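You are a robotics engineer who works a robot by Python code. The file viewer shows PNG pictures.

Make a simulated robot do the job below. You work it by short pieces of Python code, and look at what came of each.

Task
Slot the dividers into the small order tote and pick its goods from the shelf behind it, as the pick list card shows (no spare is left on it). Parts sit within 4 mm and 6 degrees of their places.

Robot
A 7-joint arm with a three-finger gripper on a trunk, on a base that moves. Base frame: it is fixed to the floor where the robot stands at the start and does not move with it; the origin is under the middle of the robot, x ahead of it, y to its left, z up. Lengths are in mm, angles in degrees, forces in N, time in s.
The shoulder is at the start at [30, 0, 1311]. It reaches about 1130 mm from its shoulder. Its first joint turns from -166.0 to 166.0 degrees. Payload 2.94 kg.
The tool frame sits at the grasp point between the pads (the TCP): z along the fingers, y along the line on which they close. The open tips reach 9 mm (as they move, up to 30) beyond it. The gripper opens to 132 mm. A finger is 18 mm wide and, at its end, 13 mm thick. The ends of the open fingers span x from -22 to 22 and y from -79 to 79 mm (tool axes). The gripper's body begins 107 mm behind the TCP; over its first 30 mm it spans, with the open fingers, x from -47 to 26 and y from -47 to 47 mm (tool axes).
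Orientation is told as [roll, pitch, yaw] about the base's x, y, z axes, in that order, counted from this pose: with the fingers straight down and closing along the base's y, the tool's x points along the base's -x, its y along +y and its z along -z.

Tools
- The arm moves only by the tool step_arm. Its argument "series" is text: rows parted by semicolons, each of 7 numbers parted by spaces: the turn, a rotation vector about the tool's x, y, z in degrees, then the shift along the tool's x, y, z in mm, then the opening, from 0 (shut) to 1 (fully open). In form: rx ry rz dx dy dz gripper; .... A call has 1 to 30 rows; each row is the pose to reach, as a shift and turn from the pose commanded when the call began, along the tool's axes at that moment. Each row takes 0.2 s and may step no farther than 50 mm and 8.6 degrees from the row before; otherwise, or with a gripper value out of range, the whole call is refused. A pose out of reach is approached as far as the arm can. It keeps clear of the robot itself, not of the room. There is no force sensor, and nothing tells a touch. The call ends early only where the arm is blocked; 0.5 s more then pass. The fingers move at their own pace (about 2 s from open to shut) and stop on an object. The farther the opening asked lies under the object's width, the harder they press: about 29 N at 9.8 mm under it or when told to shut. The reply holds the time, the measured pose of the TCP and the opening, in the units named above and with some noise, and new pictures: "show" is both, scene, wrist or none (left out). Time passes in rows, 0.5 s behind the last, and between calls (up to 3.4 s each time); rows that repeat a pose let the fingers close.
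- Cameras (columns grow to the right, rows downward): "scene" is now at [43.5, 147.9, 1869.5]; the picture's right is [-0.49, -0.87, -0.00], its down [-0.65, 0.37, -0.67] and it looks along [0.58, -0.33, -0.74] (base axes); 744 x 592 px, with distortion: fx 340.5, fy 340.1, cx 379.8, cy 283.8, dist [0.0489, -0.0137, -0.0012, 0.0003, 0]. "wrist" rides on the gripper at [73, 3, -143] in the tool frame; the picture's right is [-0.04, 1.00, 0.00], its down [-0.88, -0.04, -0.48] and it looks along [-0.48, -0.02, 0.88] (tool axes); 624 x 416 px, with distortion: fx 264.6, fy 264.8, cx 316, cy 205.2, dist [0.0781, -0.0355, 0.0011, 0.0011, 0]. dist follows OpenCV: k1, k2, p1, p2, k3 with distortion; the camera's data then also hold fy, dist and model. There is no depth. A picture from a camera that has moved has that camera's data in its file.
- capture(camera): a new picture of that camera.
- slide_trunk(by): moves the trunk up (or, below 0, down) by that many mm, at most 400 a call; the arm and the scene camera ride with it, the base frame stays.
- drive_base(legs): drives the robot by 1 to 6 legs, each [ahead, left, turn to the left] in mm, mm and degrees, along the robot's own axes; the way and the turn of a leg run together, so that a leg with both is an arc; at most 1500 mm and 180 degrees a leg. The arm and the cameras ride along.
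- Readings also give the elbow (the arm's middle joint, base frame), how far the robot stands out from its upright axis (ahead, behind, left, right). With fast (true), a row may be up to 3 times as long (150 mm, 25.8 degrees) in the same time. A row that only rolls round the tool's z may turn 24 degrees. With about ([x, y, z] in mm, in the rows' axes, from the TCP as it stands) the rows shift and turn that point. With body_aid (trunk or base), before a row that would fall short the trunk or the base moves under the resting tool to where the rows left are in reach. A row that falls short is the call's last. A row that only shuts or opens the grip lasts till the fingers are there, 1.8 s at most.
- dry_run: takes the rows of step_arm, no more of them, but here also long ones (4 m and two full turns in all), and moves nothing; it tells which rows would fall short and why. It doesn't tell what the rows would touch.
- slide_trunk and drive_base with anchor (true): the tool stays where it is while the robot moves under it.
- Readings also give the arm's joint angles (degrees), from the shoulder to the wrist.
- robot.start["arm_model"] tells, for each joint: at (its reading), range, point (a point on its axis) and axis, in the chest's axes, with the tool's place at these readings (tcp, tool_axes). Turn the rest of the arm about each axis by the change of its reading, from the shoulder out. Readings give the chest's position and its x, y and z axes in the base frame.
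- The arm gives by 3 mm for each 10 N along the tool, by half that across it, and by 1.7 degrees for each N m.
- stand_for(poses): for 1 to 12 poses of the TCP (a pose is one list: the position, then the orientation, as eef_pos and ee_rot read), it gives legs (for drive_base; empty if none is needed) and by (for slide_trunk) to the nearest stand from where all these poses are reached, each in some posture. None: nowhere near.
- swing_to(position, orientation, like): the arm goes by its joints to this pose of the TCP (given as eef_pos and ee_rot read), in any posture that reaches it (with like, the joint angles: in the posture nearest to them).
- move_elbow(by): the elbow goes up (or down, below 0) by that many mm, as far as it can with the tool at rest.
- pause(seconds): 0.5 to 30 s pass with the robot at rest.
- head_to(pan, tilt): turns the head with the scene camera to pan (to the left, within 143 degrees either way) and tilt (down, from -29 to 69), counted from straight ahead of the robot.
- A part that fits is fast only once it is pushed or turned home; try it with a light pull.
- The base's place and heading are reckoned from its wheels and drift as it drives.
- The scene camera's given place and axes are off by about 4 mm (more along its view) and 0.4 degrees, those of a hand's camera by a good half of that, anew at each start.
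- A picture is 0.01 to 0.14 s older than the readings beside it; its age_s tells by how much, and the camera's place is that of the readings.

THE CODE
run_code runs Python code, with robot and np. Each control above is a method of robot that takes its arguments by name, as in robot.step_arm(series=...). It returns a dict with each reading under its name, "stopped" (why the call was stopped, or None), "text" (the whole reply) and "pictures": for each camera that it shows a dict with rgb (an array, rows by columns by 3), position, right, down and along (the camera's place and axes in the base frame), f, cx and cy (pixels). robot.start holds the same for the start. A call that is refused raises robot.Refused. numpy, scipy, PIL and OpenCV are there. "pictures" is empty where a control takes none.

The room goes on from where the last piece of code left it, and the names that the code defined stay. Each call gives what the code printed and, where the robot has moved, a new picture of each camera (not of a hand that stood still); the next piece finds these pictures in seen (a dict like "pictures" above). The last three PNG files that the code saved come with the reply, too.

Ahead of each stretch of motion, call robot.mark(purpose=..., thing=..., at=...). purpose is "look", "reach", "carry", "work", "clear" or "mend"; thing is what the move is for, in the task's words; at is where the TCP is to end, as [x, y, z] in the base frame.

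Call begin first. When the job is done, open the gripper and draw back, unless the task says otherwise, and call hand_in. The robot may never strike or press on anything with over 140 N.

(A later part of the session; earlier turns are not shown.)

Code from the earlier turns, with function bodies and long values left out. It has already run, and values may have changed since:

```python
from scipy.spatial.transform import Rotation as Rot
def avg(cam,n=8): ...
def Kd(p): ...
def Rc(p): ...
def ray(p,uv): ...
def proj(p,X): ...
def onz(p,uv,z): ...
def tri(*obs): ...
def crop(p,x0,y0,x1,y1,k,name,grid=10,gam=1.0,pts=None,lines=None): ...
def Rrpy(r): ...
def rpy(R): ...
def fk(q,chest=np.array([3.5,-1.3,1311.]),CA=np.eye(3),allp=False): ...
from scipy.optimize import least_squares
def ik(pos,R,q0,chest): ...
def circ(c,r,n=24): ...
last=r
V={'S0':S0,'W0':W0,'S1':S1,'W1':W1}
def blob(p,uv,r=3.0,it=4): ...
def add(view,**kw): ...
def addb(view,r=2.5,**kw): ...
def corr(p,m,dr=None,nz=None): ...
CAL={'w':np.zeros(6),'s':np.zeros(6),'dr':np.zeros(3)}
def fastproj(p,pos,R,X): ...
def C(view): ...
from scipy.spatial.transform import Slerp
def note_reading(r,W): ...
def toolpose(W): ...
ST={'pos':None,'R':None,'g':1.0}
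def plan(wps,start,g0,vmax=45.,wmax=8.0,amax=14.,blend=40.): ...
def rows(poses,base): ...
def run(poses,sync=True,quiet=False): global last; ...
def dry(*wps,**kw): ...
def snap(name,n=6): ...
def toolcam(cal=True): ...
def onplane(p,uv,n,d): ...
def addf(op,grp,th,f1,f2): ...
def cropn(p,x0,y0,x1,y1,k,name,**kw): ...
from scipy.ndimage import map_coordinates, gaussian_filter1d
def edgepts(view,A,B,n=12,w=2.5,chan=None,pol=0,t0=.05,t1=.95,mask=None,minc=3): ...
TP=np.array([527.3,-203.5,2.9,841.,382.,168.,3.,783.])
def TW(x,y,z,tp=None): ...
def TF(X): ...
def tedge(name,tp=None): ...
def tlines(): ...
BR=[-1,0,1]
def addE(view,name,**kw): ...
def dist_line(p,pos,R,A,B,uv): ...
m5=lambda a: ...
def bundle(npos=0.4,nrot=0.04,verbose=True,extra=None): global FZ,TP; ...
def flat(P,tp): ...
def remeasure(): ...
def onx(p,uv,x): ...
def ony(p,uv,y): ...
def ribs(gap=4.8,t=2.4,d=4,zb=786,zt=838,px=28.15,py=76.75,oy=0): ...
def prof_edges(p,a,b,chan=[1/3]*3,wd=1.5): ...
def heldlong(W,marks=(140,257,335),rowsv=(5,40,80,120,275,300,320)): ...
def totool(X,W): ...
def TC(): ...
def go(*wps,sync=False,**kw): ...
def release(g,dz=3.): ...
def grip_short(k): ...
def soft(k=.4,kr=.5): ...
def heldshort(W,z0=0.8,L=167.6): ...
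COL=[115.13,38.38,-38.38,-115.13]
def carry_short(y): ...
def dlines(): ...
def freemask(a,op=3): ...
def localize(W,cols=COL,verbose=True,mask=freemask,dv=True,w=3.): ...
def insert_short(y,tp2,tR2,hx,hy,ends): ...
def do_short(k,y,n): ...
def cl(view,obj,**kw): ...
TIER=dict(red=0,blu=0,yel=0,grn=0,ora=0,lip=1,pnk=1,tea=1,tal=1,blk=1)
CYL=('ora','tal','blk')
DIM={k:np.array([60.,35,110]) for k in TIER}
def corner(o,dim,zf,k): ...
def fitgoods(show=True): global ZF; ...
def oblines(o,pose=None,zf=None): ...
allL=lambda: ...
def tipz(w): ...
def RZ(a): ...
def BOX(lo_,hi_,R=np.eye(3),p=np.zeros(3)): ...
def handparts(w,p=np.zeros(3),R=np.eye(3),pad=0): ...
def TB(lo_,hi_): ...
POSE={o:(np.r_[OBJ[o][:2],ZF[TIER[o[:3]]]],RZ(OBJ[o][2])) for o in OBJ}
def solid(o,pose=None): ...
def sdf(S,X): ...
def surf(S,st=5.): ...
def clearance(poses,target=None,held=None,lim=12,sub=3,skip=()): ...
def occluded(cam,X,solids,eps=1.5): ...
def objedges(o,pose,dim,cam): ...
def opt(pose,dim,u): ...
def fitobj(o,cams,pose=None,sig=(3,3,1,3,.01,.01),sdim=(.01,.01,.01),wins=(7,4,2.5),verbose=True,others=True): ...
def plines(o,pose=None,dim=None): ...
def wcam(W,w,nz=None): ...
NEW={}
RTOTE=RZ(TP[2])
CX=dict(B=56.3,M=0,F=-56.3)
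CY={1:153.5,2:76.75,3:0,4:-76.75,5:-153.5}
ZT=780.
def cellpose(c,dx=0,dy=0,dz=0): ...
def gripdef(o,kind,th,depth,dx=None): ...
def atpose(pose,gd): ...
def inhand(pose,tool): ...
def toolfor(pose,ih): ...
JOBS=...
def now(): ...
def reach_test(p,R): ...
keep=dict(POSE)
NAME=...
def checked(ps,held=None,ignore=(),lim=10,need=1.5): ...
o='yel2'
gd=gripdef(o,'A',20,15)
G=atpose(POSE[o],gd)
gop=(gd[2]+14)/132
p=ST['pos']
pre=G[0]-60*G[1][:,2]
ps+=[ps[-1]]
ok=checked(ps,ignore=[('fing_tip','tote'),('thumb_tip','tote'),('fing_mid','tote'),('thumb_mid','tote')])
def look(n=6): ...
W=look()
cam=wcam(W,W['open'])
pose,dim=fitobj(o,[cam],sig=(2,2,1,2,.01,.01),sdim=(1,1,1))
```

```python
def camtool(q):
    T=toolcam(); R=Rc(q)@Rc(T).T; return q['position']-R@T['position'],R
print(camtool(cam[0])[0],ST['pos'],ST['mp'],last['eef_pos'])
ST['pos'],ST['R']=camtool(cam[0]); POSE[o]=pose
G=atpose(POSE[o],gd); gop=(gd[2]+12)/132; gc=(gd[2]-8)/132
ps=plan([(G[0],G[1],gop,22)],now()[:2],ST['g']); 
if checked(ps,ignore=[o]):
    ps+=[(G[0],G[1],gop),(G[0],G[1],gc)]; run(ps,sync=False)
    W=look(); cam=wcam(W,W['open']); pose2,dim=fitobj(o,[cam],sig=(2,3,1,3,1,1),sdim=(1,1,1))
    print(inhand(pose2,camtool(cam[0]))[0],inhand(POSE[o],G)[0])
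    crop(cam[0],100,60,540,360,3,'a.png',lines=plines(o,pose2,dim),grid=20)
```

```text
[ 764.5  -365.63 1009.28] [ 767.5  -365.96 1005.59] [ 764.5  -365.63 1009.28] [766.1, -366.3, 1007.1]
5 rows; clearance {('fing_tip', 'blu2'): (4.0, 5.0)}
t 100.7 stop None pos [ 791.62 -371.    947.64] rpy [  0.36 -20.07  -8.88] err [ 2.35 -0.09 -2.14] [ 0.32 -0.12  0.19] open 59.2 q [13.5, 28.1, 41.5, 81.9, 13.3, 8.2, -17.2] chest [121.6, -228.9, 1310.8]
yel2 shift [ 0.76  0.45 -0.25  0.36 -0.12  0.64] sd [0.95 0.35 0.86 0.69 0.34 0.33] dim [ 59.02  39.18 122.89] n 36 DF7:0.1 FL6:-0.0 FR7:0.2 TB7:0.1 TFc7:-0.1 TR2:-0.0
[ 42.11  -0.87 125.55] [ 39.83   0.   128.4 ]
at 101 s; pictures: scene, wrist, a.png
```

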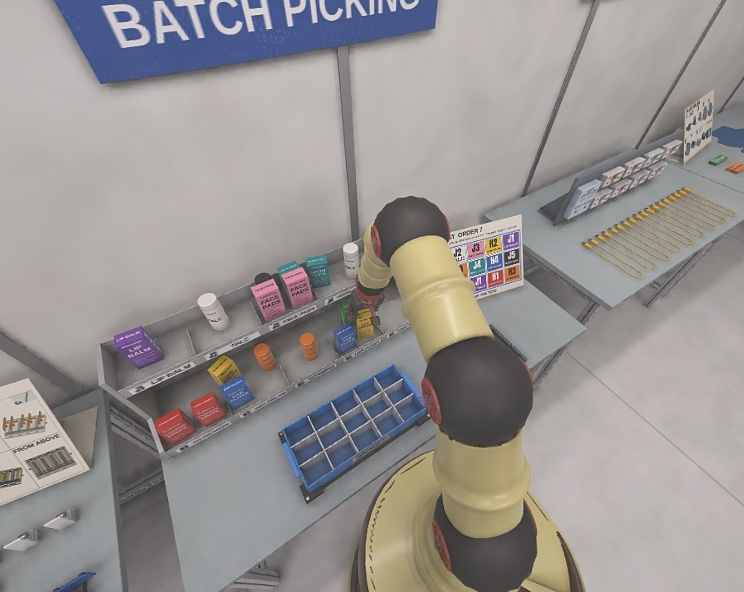

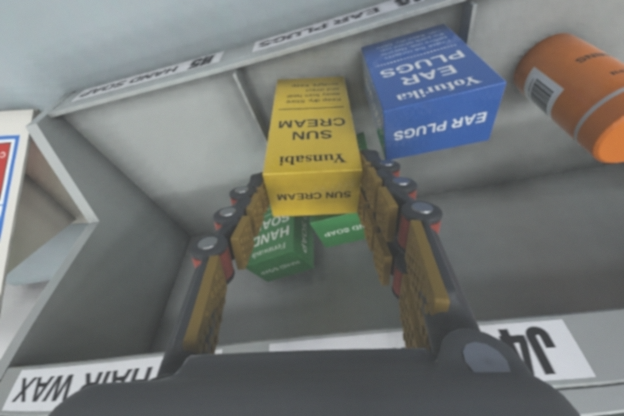

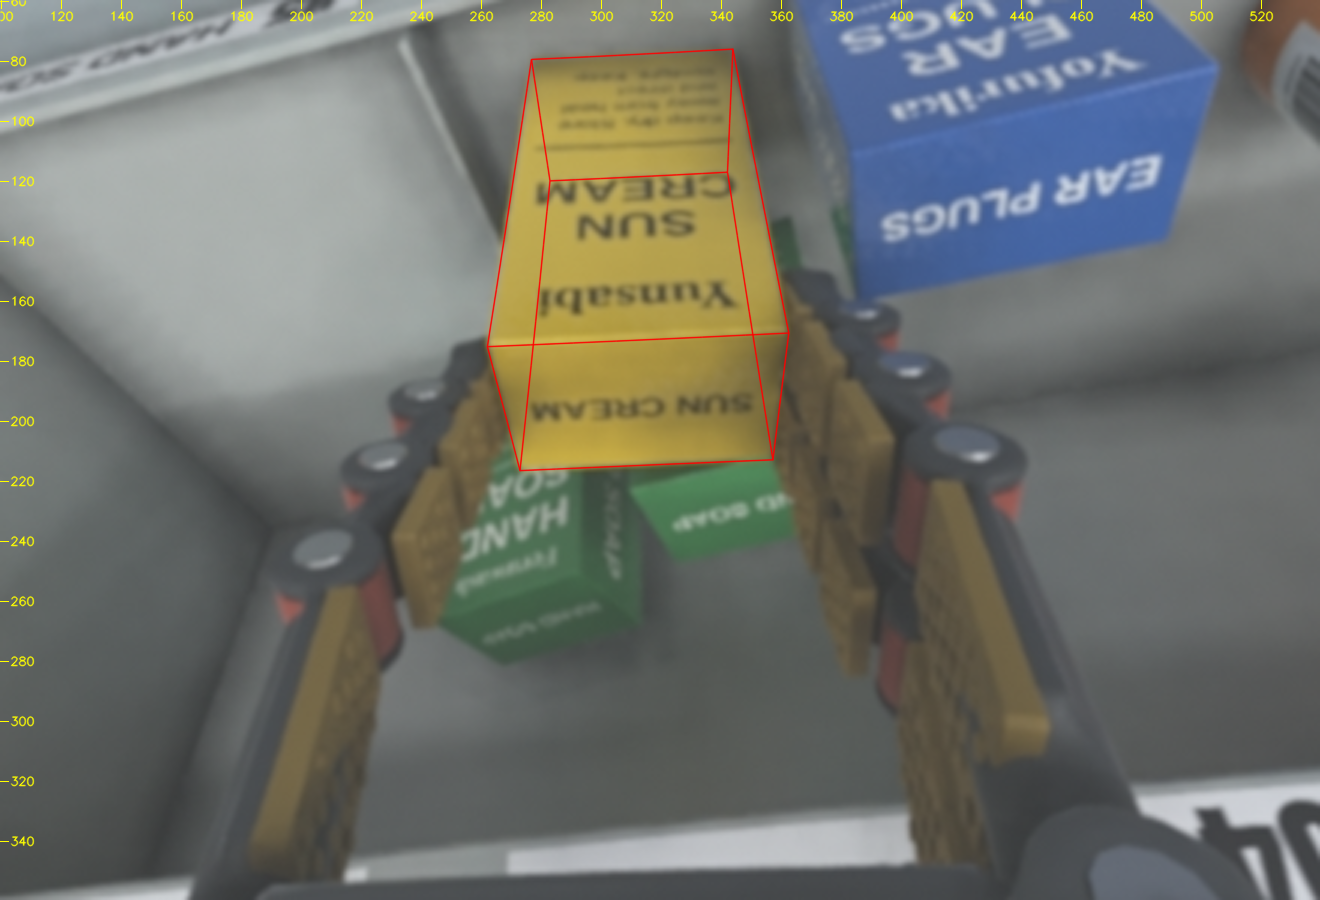

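```python
soft(.7,.5); IH=inhand(pose2,camtool(cam[0])); DIM[o[:3]]=dim; WID=last['opening']
def bw(x,y,z,yaw=0,v=None):
    p,R=toolfor((TW(x,y,z),RZ(TP[2]+yaw)),IH); return (p,R,ST['g'])+((v,) if v else ())
def relyaw(R): return np.degrees(np.arctan2(R[1,0],R[0,0]))-TP[2]
s=TF(pose2[0]); y0=relyaw(pose2[1]); tx,ty=CX['B'],CY[1]
ps=plan([bw(s[0]-4,s[1],s[2]+48,y0,28),bw(130,s[1]+25,890,y0*.6),bw(tx,ty,890),bw(tx,ty,853,0,22)],now()[:2],ST['g'],blend=[22,70,17]); ps+=[ps[-1]]
robot.mark(purpose='carry',thing=NAME[o[:3]],at=toolfor(cellpose('B1'),IH)[0].round().tolist())
if checked(ps,held=(o,IH,WID),ignore=[('HELD','lowfloor')]): run(ps,sync=False)
```

```text
17 rows; clearance {('fing_tip', 'blu2'): (7.0, 0.0)}
t 105.3 stop None pos [569.24 -45.39 982.66] rpy [  0.77 -20.57   2.51] err [ 0.07  1.49 -2.67] [ 0.26  0.15 -0.14] open 59.2 q [-27.6, 12.4, 39.4, 117.2, 44.1, -11.6, -19.6] chest [120.4, -226.0, 1308.8]
at 105 s; pictures: scene, wrist
```

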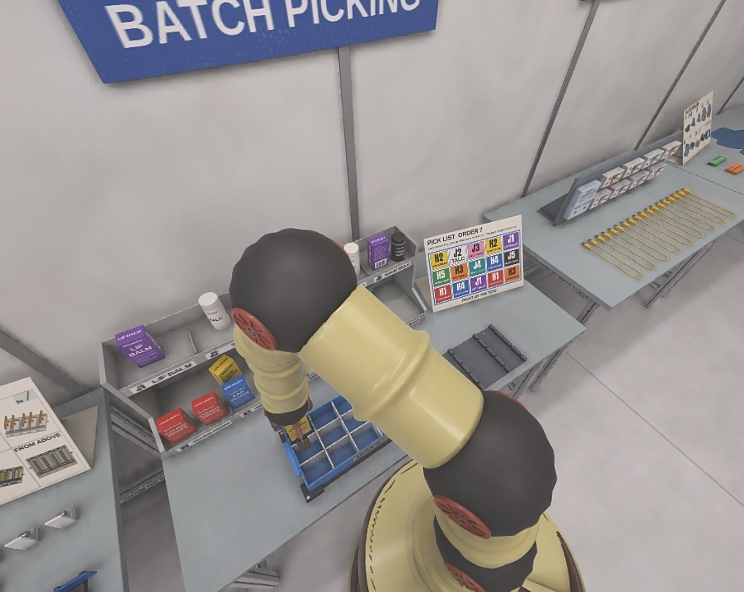

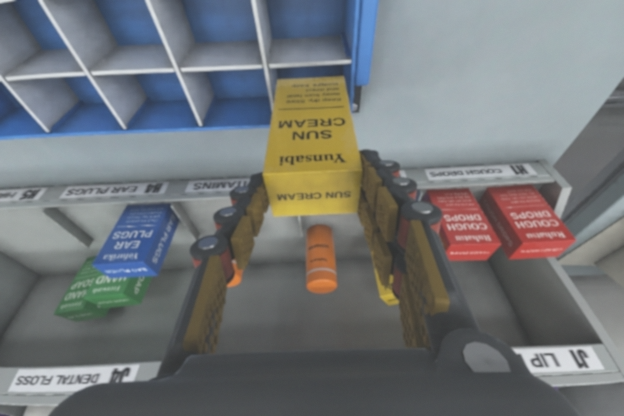

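```python
def gridlines():
    L=[]
    for x in (-28.15,28.15):
        for i in range(1,6): L.append((TW(x,CY[i]-33,842.2),TW(x,CY[i]+33,842.2)))
    for y in COL:
        for x in CX.values(): L.append((TW(x-23,y,842.2),TW(x+23,y,842.2)))
    return L
def ridge(q,A,B,occ,w=5,n=5):
    img=q['rgbf'][...,0]; Rq=Rc(q); out=[]
    for t in np.linspace(0,1,n):
        X=A+t*(B-A)
        if (X-q['position'])@q['along']<40: continue
        dr=(B-A)/np.linalg.norm(B-A); sd=np.cross(dr,[0,0,1]); a,b,e1,e2=fastproj(q,q['position'],Rq,np.array([X,X+dr,X+1.5*sd,X-1.5*sd])); d=(b-a)/np.linalg.norm(b-a); nn=np.array([-d[1],d[0]]); hw=abs((e1-e2)@nn)/2
        if not(40<a[0]<590 and 10<a[1]<335) or hw<1.1: continue
        if any(occluded(q['position'],X+k*4*sd,occ)[0] for k in (-1,0,1)): continue
        s=np.arange(-w-hw-2,w+hw+2,.1); pr=np.mean([map_coordinates(img,[a[1]+s*nn[1]+k*d[1],a[0]+s*nn[0]+k*d[0]],order=1,mode='nearest') for k in (-1.5,0,1.5)],0)
        g=gaussian_filter1d(pr,6,order=1,mode='nearest')*10; sc=np.interp(s-max(hw,1.5),s,g)-np.interp(s+max(hw,1.5),s,g); sc[np.abs(s)>w]=-1e9; i=sc.argmax()
        if sc[i]<14 or abs(s[i])>w-.2: continue
        out.append(a+s[i]*nn)
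    return np.array(out).reshape(-1,2)
def locgrid(W,w_open,held=None,verbose=True):
    nz=np.zeros(6); q0=corr(W,CAL['w']); R00=Rc(q0); p00=q0['position']
    for it,w in enumerate((5,2.5)):
        q,hs=wcam(W,w_open,nz); occ=hs+[solid(k) for k in POSE if POSE[k][0][2]<800 and not(held and k==held[0])]
        if held: p,R=camtool(q); occ.append(solid(held[0],(p+R@held[1][0],R@held[1][1])))
        obs=[(A,B,ridge(q,A,B,occ,w),.45) for A,B in gridlines()]
        for nm in ('Fo','Bo'):
            A,B=tedge(nm); ts=np.linspace(.03,.97,24); P=[edgepts(q,A,B,n=1,t0=t,t1=t,w=w*.7,chan=BR,minc=6,mask=lambda a:30<a[0]<600 and a[1]<335) for t in ts if not occluded(q['position'],A+t*(B-A)+[0,0,1],occ)[0] and not occluded(q['position'],A+t*(B-A)+(B-A)*.012+[0,0,1],occ)[0]]
            if P and (nm=='Bo' or TF(q['position'])[0]>-88): obs.append((A,B,np.concatenate(P),.4))
        obs=[k for k in obs if len(k[2])]
        def f(x):
            pos=p00+x[:3]; R=Rot.from_rotvec(np.radians(x[3:])).as_matrix()@R00; res=[x[:3]/1.,x[3:]/.1]
            for A,B,P,sg in obs: z=dist_line(q,pos,R,A,B,P)/(sg*np.sqrt(max(1,len(P)/2))); res.append(z/(1+z*z)**.3)
            return np.concatenate(res)
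        s_=least_squares(f,nz); nz=s_.x
    if verbose: print('locgrid nz',nz,'lines',len(obs),'rms',np.sqrt((f(nz)[6:]**2).mean()).round(2) if obs else 0)
    return nz
def hover_measure(o,name='a.png'):
    global IH
    W=look(); nz=locgrid(W,WID,(o,IH)); cam=wcam(W,WID,nz); p,R=camtool(cam[0])
    pose,_=fitobj(o,[cam],pose=(p+R@IH[0],R@IH[1]),sig=(1,1,1,2,2,3),sdim=(.3,.3,.3)); IH=inhand(pose,(p,R))
    print('tool',TF(p),'cmd',TF(ST['pos']),'| pack bottom',TF(pose[0]),'rot',Rot.from_matrix(RTOTE.T@pose[1]).as_euler('xyz',degrees=True))
    crop(cam[0],40,0,600,360,2,name,lines=plines(o,pose)+gridlines()+tlines(),grid=20)
    return W,cam,pose
W,cam,pose=hover_measure(o)
```

```text
locgrid nz [-0.06 -1.19  0.05 -0.03  0.01  0.  ] lines 13 rms 1.79
yel2 shift [-0.68 -0.04 -0.39 -0.27  0.01 -0.34] sd [0.62 0.36 0.61 0.74 0.33 0.27] dim [ 58.85  39.38 122.9 ] n 36 DF7:0.2 FL6:-0.3 FR7:0.3 TB7:-0.4 TFc7:0.6 TR2:-0.0
tool [ 51.29 153.59 982.69] cmd [ 51.28 153.35 985.33] | pack bottom [ 56.01 154.28 849.97] rot [ 0.25 -0.19 -0.41]
at 105 s; pictures: a.png
```

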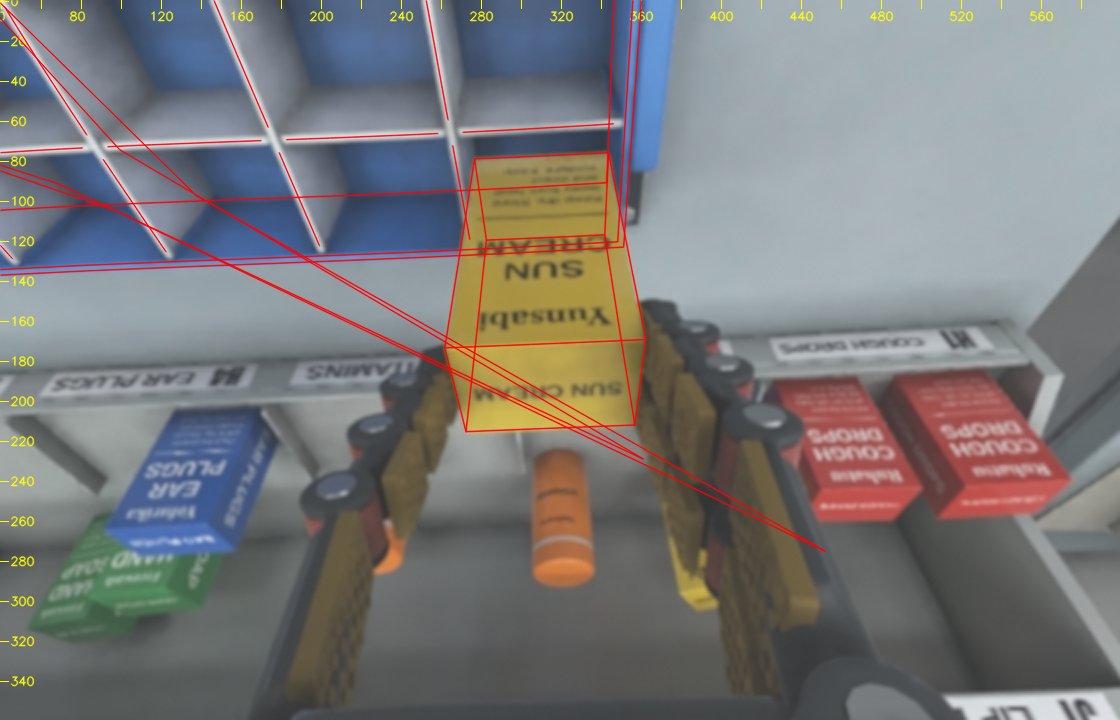

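```python
_proj=proj
def proj(p,X):
    X=np.array(X,float).reshape(-1,3); Y=(X-p['position'])@Rc(p); uv=_proj(p,X); bad=(Y[:,2]<5)|(np.hypot(Y[:,0],Y[:,1])>1.55*Y[:,2]); uv[bad]=1e4+np.arange(bad.sum())[:,None]; return uv
def fastproj(p,pos,R,X):
    Y=(X-pos)@R; x=Y[:,0]/Y[:,2];y=Y[:,1]/Y[:,2];r2=np.minimum(x*x+y*y,2.3);k1,k2,p1,p2,k3=p['dist']
    c=1+k1*r2+k2*r2*r2+k3*r2**3
    return np.c_[p['f']*(x*c+2*p1*x*y+p2*(r2+2*x*x))+p['cx'],p['fy']*(y*c+p1*(r2+2*y*y)+2*p2*x*y)+p['cy']]
def lower(o,cell,pose,dx=0,dy=0,press=2.,need=1.5,vend=7):
    tgt=cellpose(cell,dx,dy); Rt=tgt[1]
    if o[:3] in CYL: # only stand the axis upright
        z=pose[1][:,2]; Rt=Rot.from_rotvec(np.cross(z,[0,0,1])).as_matrix()@pose[1]
    dR=Rt@pose[1].T; P=tgt[0]+dR@(ST['pos']-pose[0]); R=dR@ST['R']; h=pose[0][2]-ZT
    ps=plan([(P+[0,0,h-8],R,ST['g'],10),(P+[0,0,10],R,ST['g'],20),(P-[0,0,press],R,ST['g'],vend)],now()[:2],ST['g'],blend=3)
    # clearances are tested where the tool really is
    tp=toolfor(pose,IH); off=tp[0]-ST['pos']; c={k:v for k,v in clearance([(p+off,r_,g) for p,r_,g in ps],held=(o,IH,WID),lim=8).items() if k not in [('HELD','tote'),('HELD','table')]}
    print('clearance',c)
    if any(v[0]<need for v in c.values()): print('NOT MOVED'); return None
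    run(ps,sync=False)
    W=look(); nz=locgrid(W,WID,(o,IH)); cam=wcam(W,WID,nz); p,R=camtool(cam[0])
    pose,_=fitobj(o,[cam],pose=(p+R@IH[0],R@IH[1]),sig=(1,1,1,2,2,3),sdim=(.3,.3,.3),others=True)
    print('pack bottom',TF(pose[0])-TF(cellpose(cell)[0]),'rot',Rot.from_matrix(RTOTE.T@pose[1]).as_euler('xyz',degrees=True),'lag z',p[2]-(ST['pos'][2]+off[2]))
    crop(cam[0],40,0,600,360,2,'a.png',lines=plines(o,pose)+gridlines(),grid=20)
    POSE[o]=(np.r_[pose[0][:2],ZT],RZ(np.degrees(np.arctan2(pose[1][1,0],pose[1][0,0])))); ST['off']=off
    return pose
pose=lower(o,'B1',pose)
```

```text
clearance {}
t 107.0 stop None pos [571.93 -46.18 916.15] rpy [  0.26 -21.04   3.21] err [2.   0.88 2.76] [ 0.07 -0.51 -0.03] open 59.2 q [-27.7, 15.5, 51.9, 106.0, 33.6, -15.4, -9.4] chest [118.2, -225.6, 1311.2]
locgrid nz [-0.06 -1.32 -0.44 -0.01  0.03 -0.01] lines 9 rms 0.15
yel2 shift [-0.13 -0.02  0.38  0.34  0.03 -0.53] sd [0.6  0.38 0.61 0.95 0.63 0.71] dim [ 59.06  39.25 122.92] n 23 FL3:0.1 FR4:-0.1 TB7:-0.2 TFc7:-0.0 TR2:0.1
pack bottom [ 4.33 -1.22  3.36] rot [-0.17 -1.16  0.44] lag z 4.90362222705437
at 107 s; pictures: scene, wrist, a.png
```

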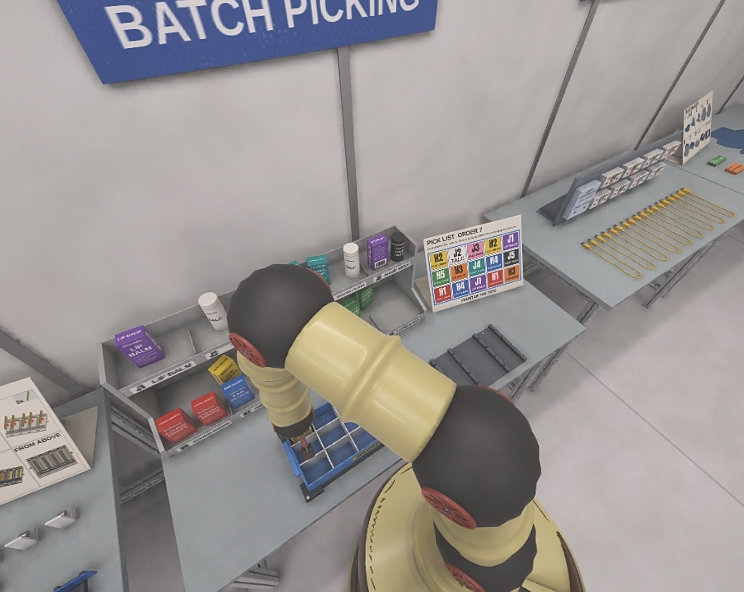

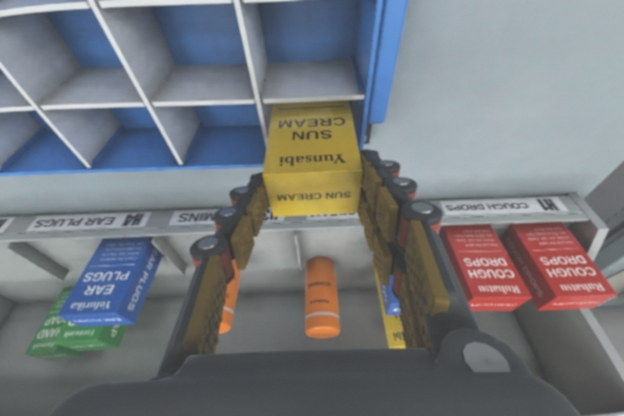

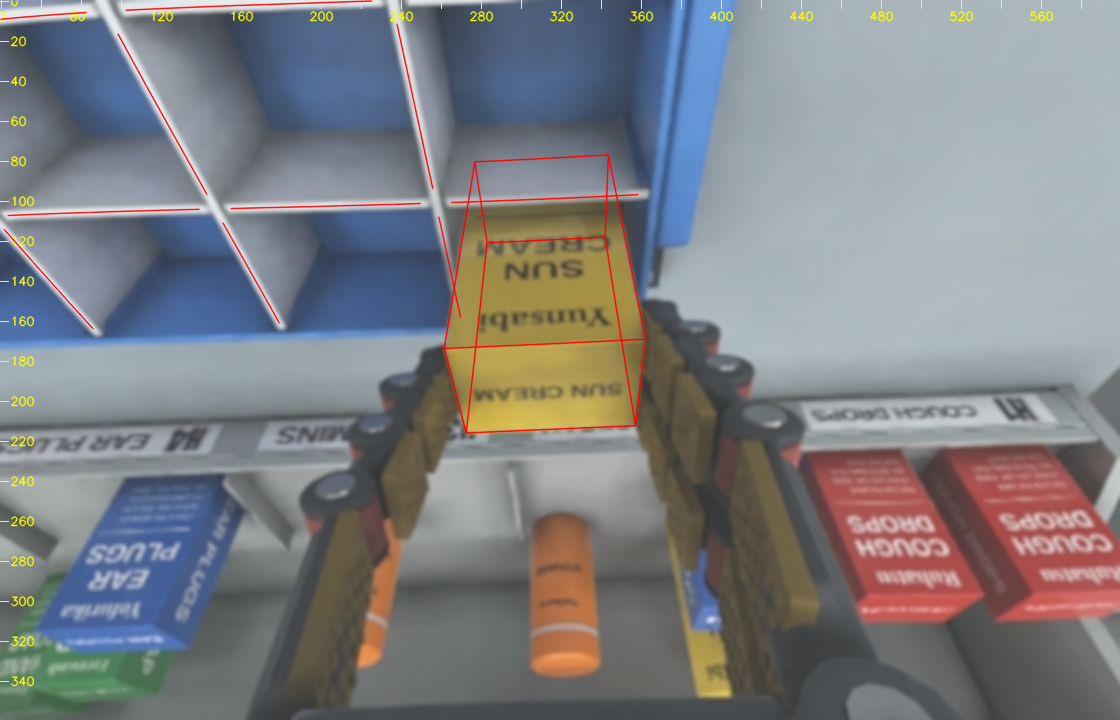

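```python
_,_,q=localize(V['W14'],cols=[],verbose=False)
P=edgepts(q,TW(-80,113.6,783),TW(-33,113.6,783),chan=BR,w=5,n=8); print(ony(q,P,113.6)[:,2])
P=edgepts(q,TW(-29.6,50,783),TW(-29.6,105,783),chan=BR,w=4,n=8); print(onx(q,P,-29.6)[:,2])
P=edgepts(q,TW(26.6,-110,783),TW(26.6,-50,783),chan=BR,w=4,n=8); print(onx(q,P,26.6)[:,2])
ZT=783.; POSE['yel2']=(TW(CX['B']+1.5,CY[1]-1,ZT),RTOTE)
def tops():
    return max([843]+[POSE[k][0][2]+DIM[k[:3]][2] for k in POSE if POSE[k][0][2]<800])
def letgo(o,extra=10,dz=1.5,shift=(0,0)):
    robot.mark(purpose='clear',thing=NAME[o[:3]],at=(ST['pos']+[0,0,45]).round().tolist())
    p=ST['pos']+[0,0,dz]; p2=p+RTOTE@[shift[0],shift[1],0]; g=(WID+extra)/132
    ps=[(p,ST['R'],ST['g']),(p,ST['R'],g)]
    if any(shift): ps=[(p,ST['R'],ST['g']),(p,ST['R'],(WID+2)/132),(p2,ST['R'],g)]
    run(ps,sync=False,quiet=True); print('open',last['opening'])
def approach(o,kind,th,dep,via=(),extra=14,back=60,up=45,need=1.5,prev=None,blend=None):
    global gd,G
    gd=gripdef(o,kind,th,dep); G=atpose(POSE[o],gd); gop=(gd[2]+extra)/132; pre=G[0]-back*G[1][:,2]
    p,R,g=now(); d=-R[:,2]*.35+np.array([0,0,.65]); first=(p+d/d[2]*up,R,g,28)
    sl=Slerp([0,1],Rot.from_matrix([R,G[1]])); wp=[first]+[(TW(*v[:3]),sl(v[3]).as_matrix(),g+(gop-g)*v[3]) for v in via]+[(pre,G[1],gop)]
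    ps=plan(wp,(p,R),g,blend=blend or [18]+[70]*len(via)); ps+=[ps[-1]]
    c=clearance([(a+ST.get('off',0)*np.array([1,1,0])*(i<4),b,c_) for i,(a,b,c_) in enumerate([now()]+ps)],lim=10); c={k:v for k,v in c.items() if not(k[1]==prev and v[0]>0)}
    print(len(ps),'rows; clearance',c); t=robot.dry_run(series=rows(ps[:30],(p,R)))['text']
    if 'every row is in reach' not in t or any(v[0]<need for v in c.values()): print('NOT MOVED',t); return False
    robot.mark(purpose='reach',thing=NAME[o[:3]],at=G[0].round().tolist()); run(ps,sync=False); ST['off']=0; return True
letgo('yel2',dz=4)
ST['off']=0
o='grn1'; approach(o,'A',45,20,via=[(130,0,985,.6)],back=70,prev='yel2')
```

```text
[782.26 782.05 782.42 782.8  782.2  782.19 782.38]
[778.47 779.13 779.79 779.47 779.48 778.83 778.19]
[781.51 781.7  781.88 782.07 782.07 781.69 781.5  781.88]
open 69.0
15 rows; clearance {}
t 112.4 stop None pos [ 803.91 -360.59  966.45] rpy [ -0.16 -45.07  10.07] err [ 1.82  0.52 -0.85] [-0.1  -0.09  0.15] open 74.5 q [19.7, 22.7, 52.7, 84.5, -45.5, -29.2, 20.0] chest [120.7, -229.1, 1307.5]
at 112 s; pictures: scene, wrist
```

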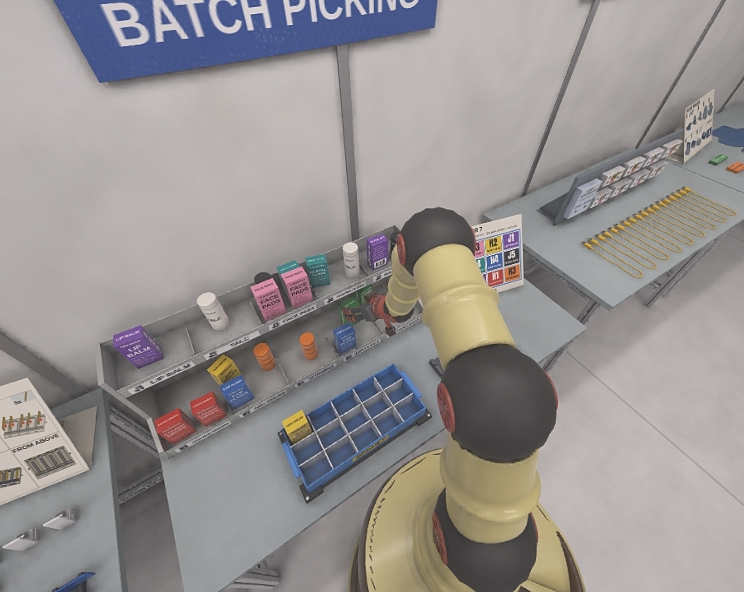

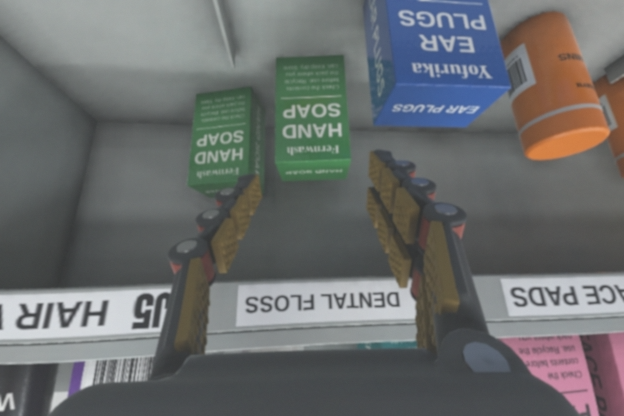

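```python
ZT=782.5
def take(o,extra=11,squeeze=8,need=1.5,ysh=0,show=True,sig=(2,2,1,2,.01,.01)):
    global IH,WID,G,pose2
    W=look(); cam=wcam(W,W['open']); pose,dim=fitobj(o,[cam],sig=sig,sdim=(.7,.7,.7))
    if o[:3] in CYL: pose=(pose[0],POSE[o][1])
    if show: crop(cam[0],100,0,540,300,2,'b.png',lines=plines(o,pose,dim),grid=20)
    if np.linalg.norm(pose[0]-POSE[o][0])>6: print('BIG SHIFT'); return False
    ST['mp'],ST['mR']=camtool(cam[0]); soft(.4,.4); POSE[o]=pose
    G=atpose(pose,gd); G=(G[0]+G[1][:,1]*ysh,G[1]); gop=(gd[2]+extra)/132; gc=(gd[2]-squeeze)/132
    ps=plan([(G[0]-G[1][:,2]*38,G[1],gop,22),(G[0],G[1],gop,20)],now()[:2],ST['g'],blend=5)
    if not checked(ps,ignore=[o],need=need): print('NOT MOVED'); return False
    ps+=[(G[0],G[1],gop),(G[0],G[1],gc)]; run(ps,sync=False); WID=last['opening']
    W=look(); cam=wcam(W,WID)
    if abs(WID-gd[2])<4:
        DIM[o[:3]][[0,1] if o[:3] in CYL else 0 if abs(gd[2]-DIM[o[:3]][0])<1e-6 else 1]=WID+.2
    pose2,dim=fitobj(o,[cam],sig=(2,2,1,3,.7,.7),sdim=(.4,.7,.7)); IH=inhand(pose2,camtool(cam[0])); DIM[o[:3]]=dim
    print('width',WID,'in hand',IH[0],'planned',inhand(pose,G)[0])
    if show: crop(cam[0],100,0,540,300,2,'a.png',lines=plines(o,pose2,dim),grid=20)
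    return abs(WID-gd[2])<4
take(o)
```

```text
grn1 shift [ 1.65 -0.94  0.58 -0.11 -0.   -0.  ] sd [0.87 0.2  0.72 0.71 0.01 0.01] dim [ 61.38  40.74 102.94] n 49 DF7:-0.2 FL7:-0.2 FR7:-0.0 TB7:-0.3 TFc7:0.6 TL7:0.0 TR7:-0.0
5 rows; clearance {}
t 114.7 stop None pos [ 852.48 -352.79  917.93] rpy [ -0.   -45.07   9.73] err [-0.16  0.5  -0.44] [ 0.01 -0.07  0.03] open 60.8 q [17.0, 32.8, 51.0, 74.9, -43.0, -27.6, 20.2] chest [123.3, -228.9, 1308.1]
grn1 shift [-0.16  0.4   0.04  0.34 -0.05 -0.63] sd [0.9  0.34 0.6  0.88 0.34 0.37] dim [ 60.86  40.74 103.4 ] n 35 DF7:0.1 FL5:-0.1 FR7:0.0 TB7:-0.3 TFc7:0.2 TR2:0.1
width 60.8 in hand [62.34 -0.21 82.53] planned [63.34  0.   82.21]
at 115 s; pictures: scene, wrist, b.png, a.png
```

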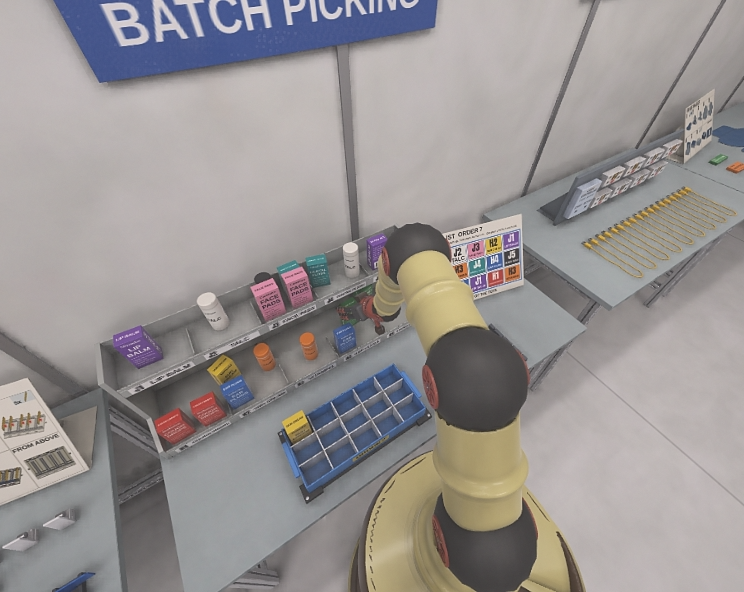

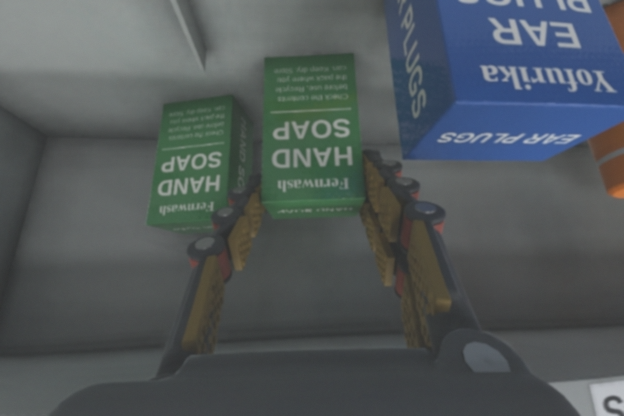

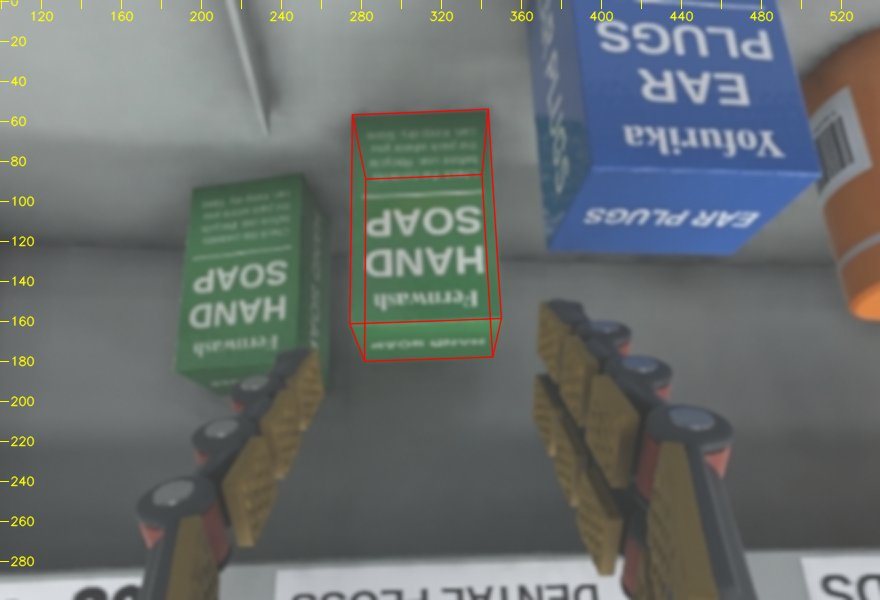

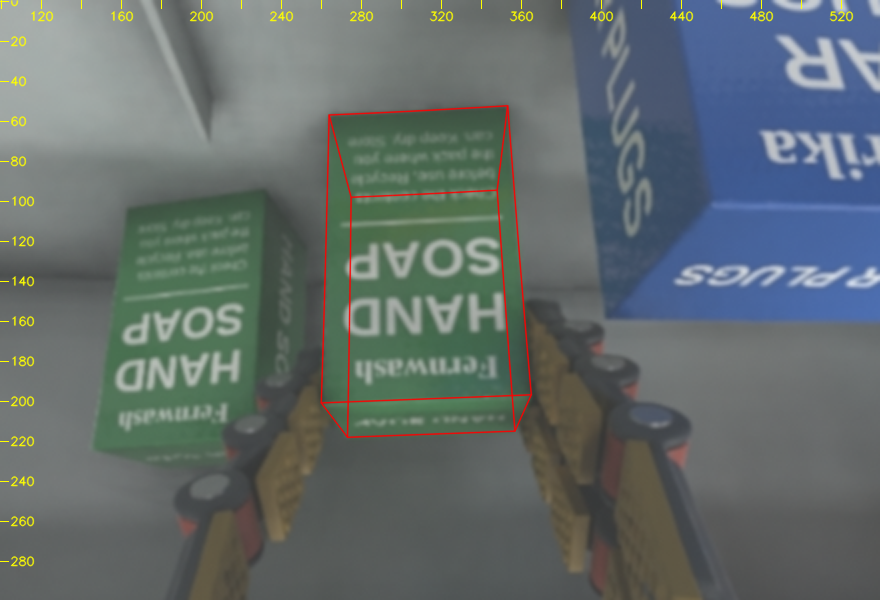

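```python
def carry(o,cell,vias,dx=0,dy=0,zh=853,ztop=None,blend=None,need=3.):
    s=TF(pose2[0]); y0=relyaw(pose2[1]); tx,ty=CX[cell[0]]+dx,CY[int(cell[1])]+dy; ztop=ztop or tops()+22
    wp=[bw(*v) for v in vias(s,y0,tx,ty,ztop)]+[bw(tx,ty,ztop),bw(tx,ty,zh,0,22)]
    ps=plan(wp,now()[:2],ST['g'],blend=blend or [20]+[60]*(len(wp)-3)+[min(22,(ztop-zh)*.45)]); ps+=[ps[-1]]
    if not checked(ps,held=(o,IH,WID),ignore=[('HELD','lowfloor')]+([('HELD','over')] if TIER[o[:3]] else []),need=need): print('NOT MOVED'); return False
    robot.mark(purpose='carry',thing=NAME[o[:3]],at=toolfor(cellpose(cell,dx,dy),IH)[0].round().tolist()); run(ps,sync=False); return True
ok=carry(o,'M1',lambda s,y0,tx,ty,z:[(s[0]-12,s[1]-5,s[2]+16,y0,22),(235,s[1]-17,860,0,35),(20,-90,890),(-3,60,890)],ztop=890,blend=[10,40,80,40,16])
if ok: W,cam,pose=hover_measure(o)
```

```text
19 rows; clearance {('fing_tip', 'blu2'): (3.6, 3.0), ('HELD', 'blu2'): (9.4, 5.3), ('fing_mid', 'blu2'): (9.5, 2.3)}
t 119.5 stop None pos [506.08 -50.31 954.3 ] rpy [  0.21 -44.61   2.62] err [ 1.38 -0.31 -1.28] [ 0.12 -0.17  0.  ] open 61.0 q [-44.5, -1.3, 72.8, 111.8, 39.6, -47.3, 3.3] chest [117.4, -224.7, 1306.0]
locgrid nz [-0.79 -0.37 -1.02 -0.01  0.13  0.  ] lines 14 rms 0.29
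grn1 shift [-0.04  0.08  0.21 -0.01 -0.01 -0.01] sd [0.66 0.36 0.39 0.88 0.4  0.34] dim [ 60.76  40.78 103.47] n 35 DF7:0.1 FL5:-0.0 FR7:0.2 TB7:-0.2 TFc7:0.2 TR2:0.1
tool [-12.83 153.   952.93] cmd [-13.27 153.7  955.58] | pack bottom [  0.5  153.03 850.57] rot [ 0.09 -0.06  0.  ]
at 119 s; pictures: scene, wrist, a.png
```

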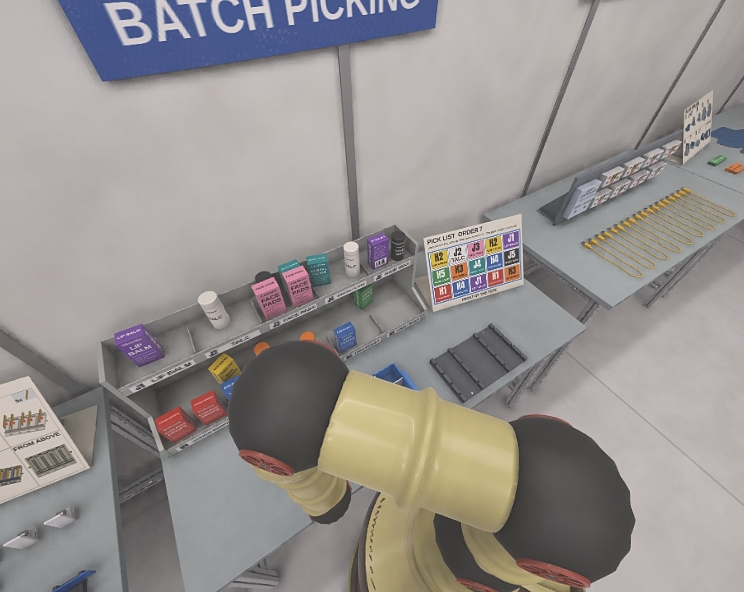

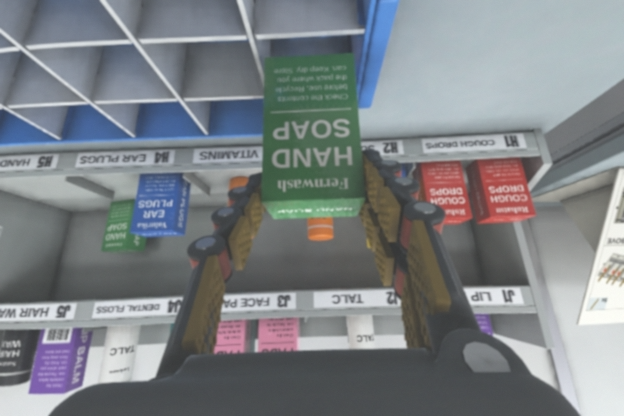

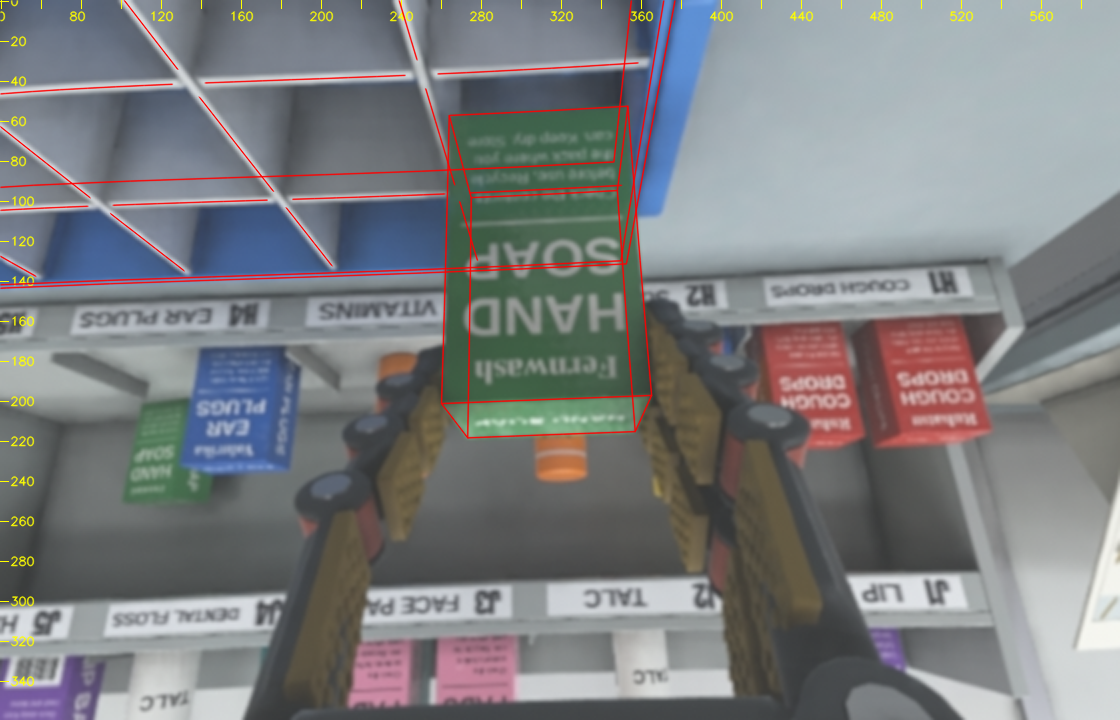

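```python
pose=lower(o,'M1',pose,dy=1,press=0.8,vend=5)
```

```text
clearance {('fing_tip', 'tote'): (5.4, 6.0)}
t 121.3 stop None pos [505.47 -48.22 885.64] rpy [ -0.02 -44.58   2.73] err [ 1.25  0.18 -1.08] [ 0.03 -0.2  -0.06] open 61.0 q [-44.9, 8.9, 79.3, 100.3, 37.4, -51.3, 7.5] chest [117.6, -224.3, 1306.0]
locgrid nz [-0.28 -0.72 -0.79  0.04  0.12 -0.03] lines 9 rms 0.33
grn1 shift [ 0.17  0.12  0.05  0.67  0.28 -0.14] sd [0.85 0.4  0.4  1.23 0.66 0.52] dim [ 60.83  40.74 103.4 ] n 21 FL1:-0.2 FR3:0.2 TB7:0.0 TFc7:-0.0 TR3:0.2
pack bottom [ 0.89  1.63 -0.29] rot [ 0.25 -0.18  0.58] lag z 0.4538195677890826
at 121 s; pictures: scene, wrist, a.png
```

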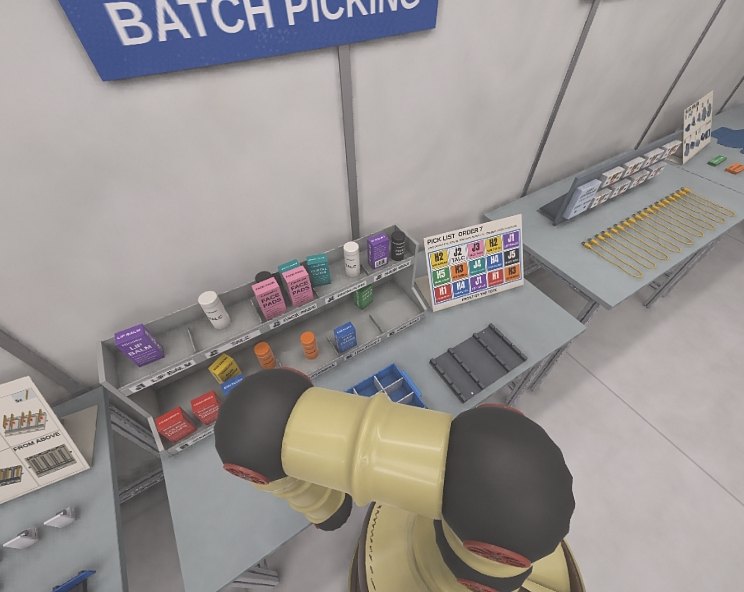

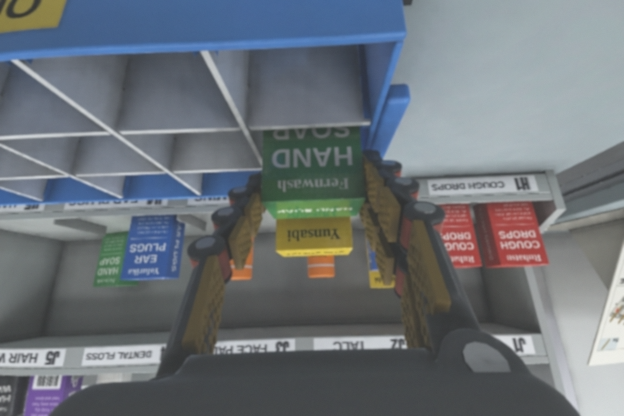

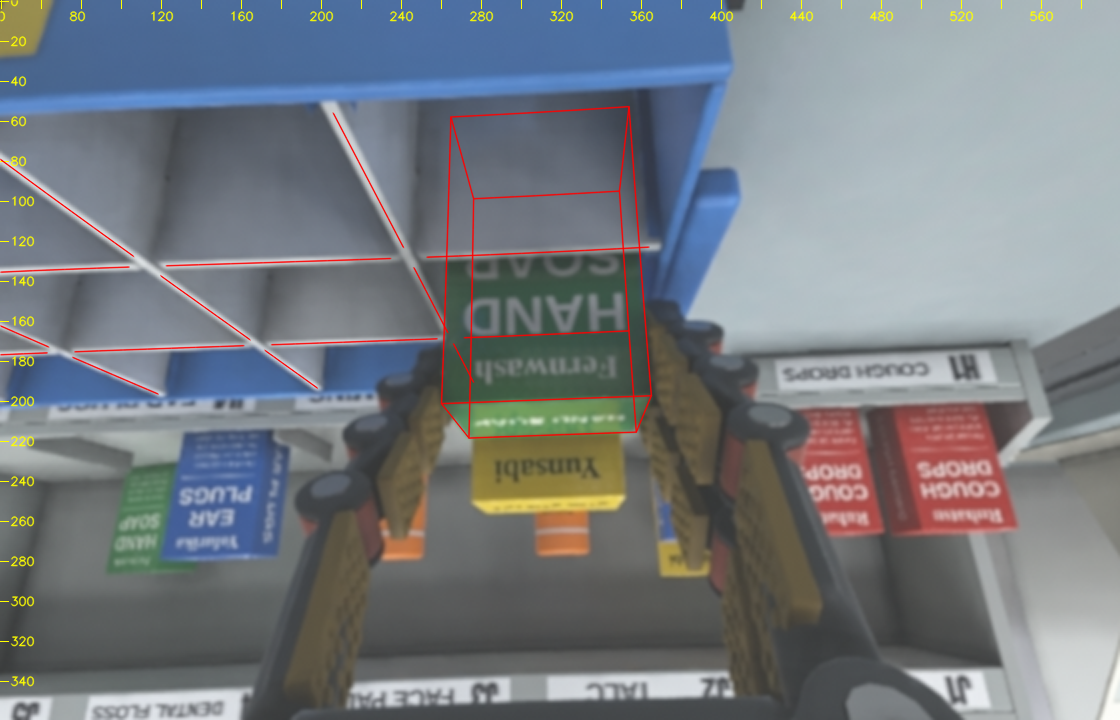

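```python
def letgo(o,extra=10,dz=0,shift=(0,0)):
    robot.mark(purpose='clear',thing=NAME[o[:3]],at=(ST['pos']+[0,0,45]).round().tolist())
    p=ST['pos']+[0,0,dz]; p2=p+RTOTE@[shift[0],shift[1],0]; g=(WID+extra)/132
    ps=([(p,ST['R'],ST['g'])] if dz else [])+[(p,ST['R'],g)]
    if any(shift): ps=ps[:-1]+[(p,ST['R'],(WID+2.5)/132),(p2,ST['R'],g)]
    run(ps,sync=False,quiet=True); print('open',last['opening'])
letgo('grn1'); ST['off']=0
o='red1'
if approach(o,'A',15,17,via=[(70,270,1000,.55)],prev='grn1',up=55): take(o,extra=10,ysh=.7)
```

```text
open 70.2
15 rows; clearance {('fing_tip', 'tote'): (8.8, 0.0)}
t 125.4 stop None pos [728.67 245.84 981.98] rpy [ -0.1  -15.11   6.01] err [1.66 1.43 0.93] [-0.08 -0.12 -0.28] open 74.2 q [-42.0, 58.5, -8.7, 90.1, 161.2, -28.7, -128.1] chest [121.9, -221.0, 1306.4]
red1 shift [ 2.97  1.44  0.22 -0.67 -0.   -0.  ] sd [0.57 0.19 0.87 0.71 0.01 0.01] dim [61.18 38.46 97.98] n 44 DF7:-0.2 FL7:0.1 FR7:-0.2 TB7:-0.1 TFc2:0.9 TL7:-0.1 TR7:0.2
5 rows; clearance {('thumb_mid', 'red2'): (5.0, 5.0)}
t 127.6 stop None pos [745.81 248.26 920.86] rpy [  0.12 -14.84   5.54] err [ 0.65 -0.36 -2.45] [ 0.1   0.17 -0.01] open 60.7 q [-41.3, 64.9, -7.3, 84.2, 160.5, -26.9, -127.4] chest [122.4, -220.8, 1306.4]
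red1 shift [-0.2   0.59 -0.71  0.19 -0.25  0.03] sd [0.71 0.36 0.79 0.66 0.39 0.31] dim [60.74 38.02 97.84] n 35 DF7:-0.0 FL5:-0.2 FR7:-0.0 TB7:0.2 TFc7:-0.0 TR2:0.3
width 60.7 in hand [ 23.35  -0.34 103.81] planned [ 23.26  -0.7  105.65]
at 128 s; pictures: scene, wrist, b.png, a.png
```

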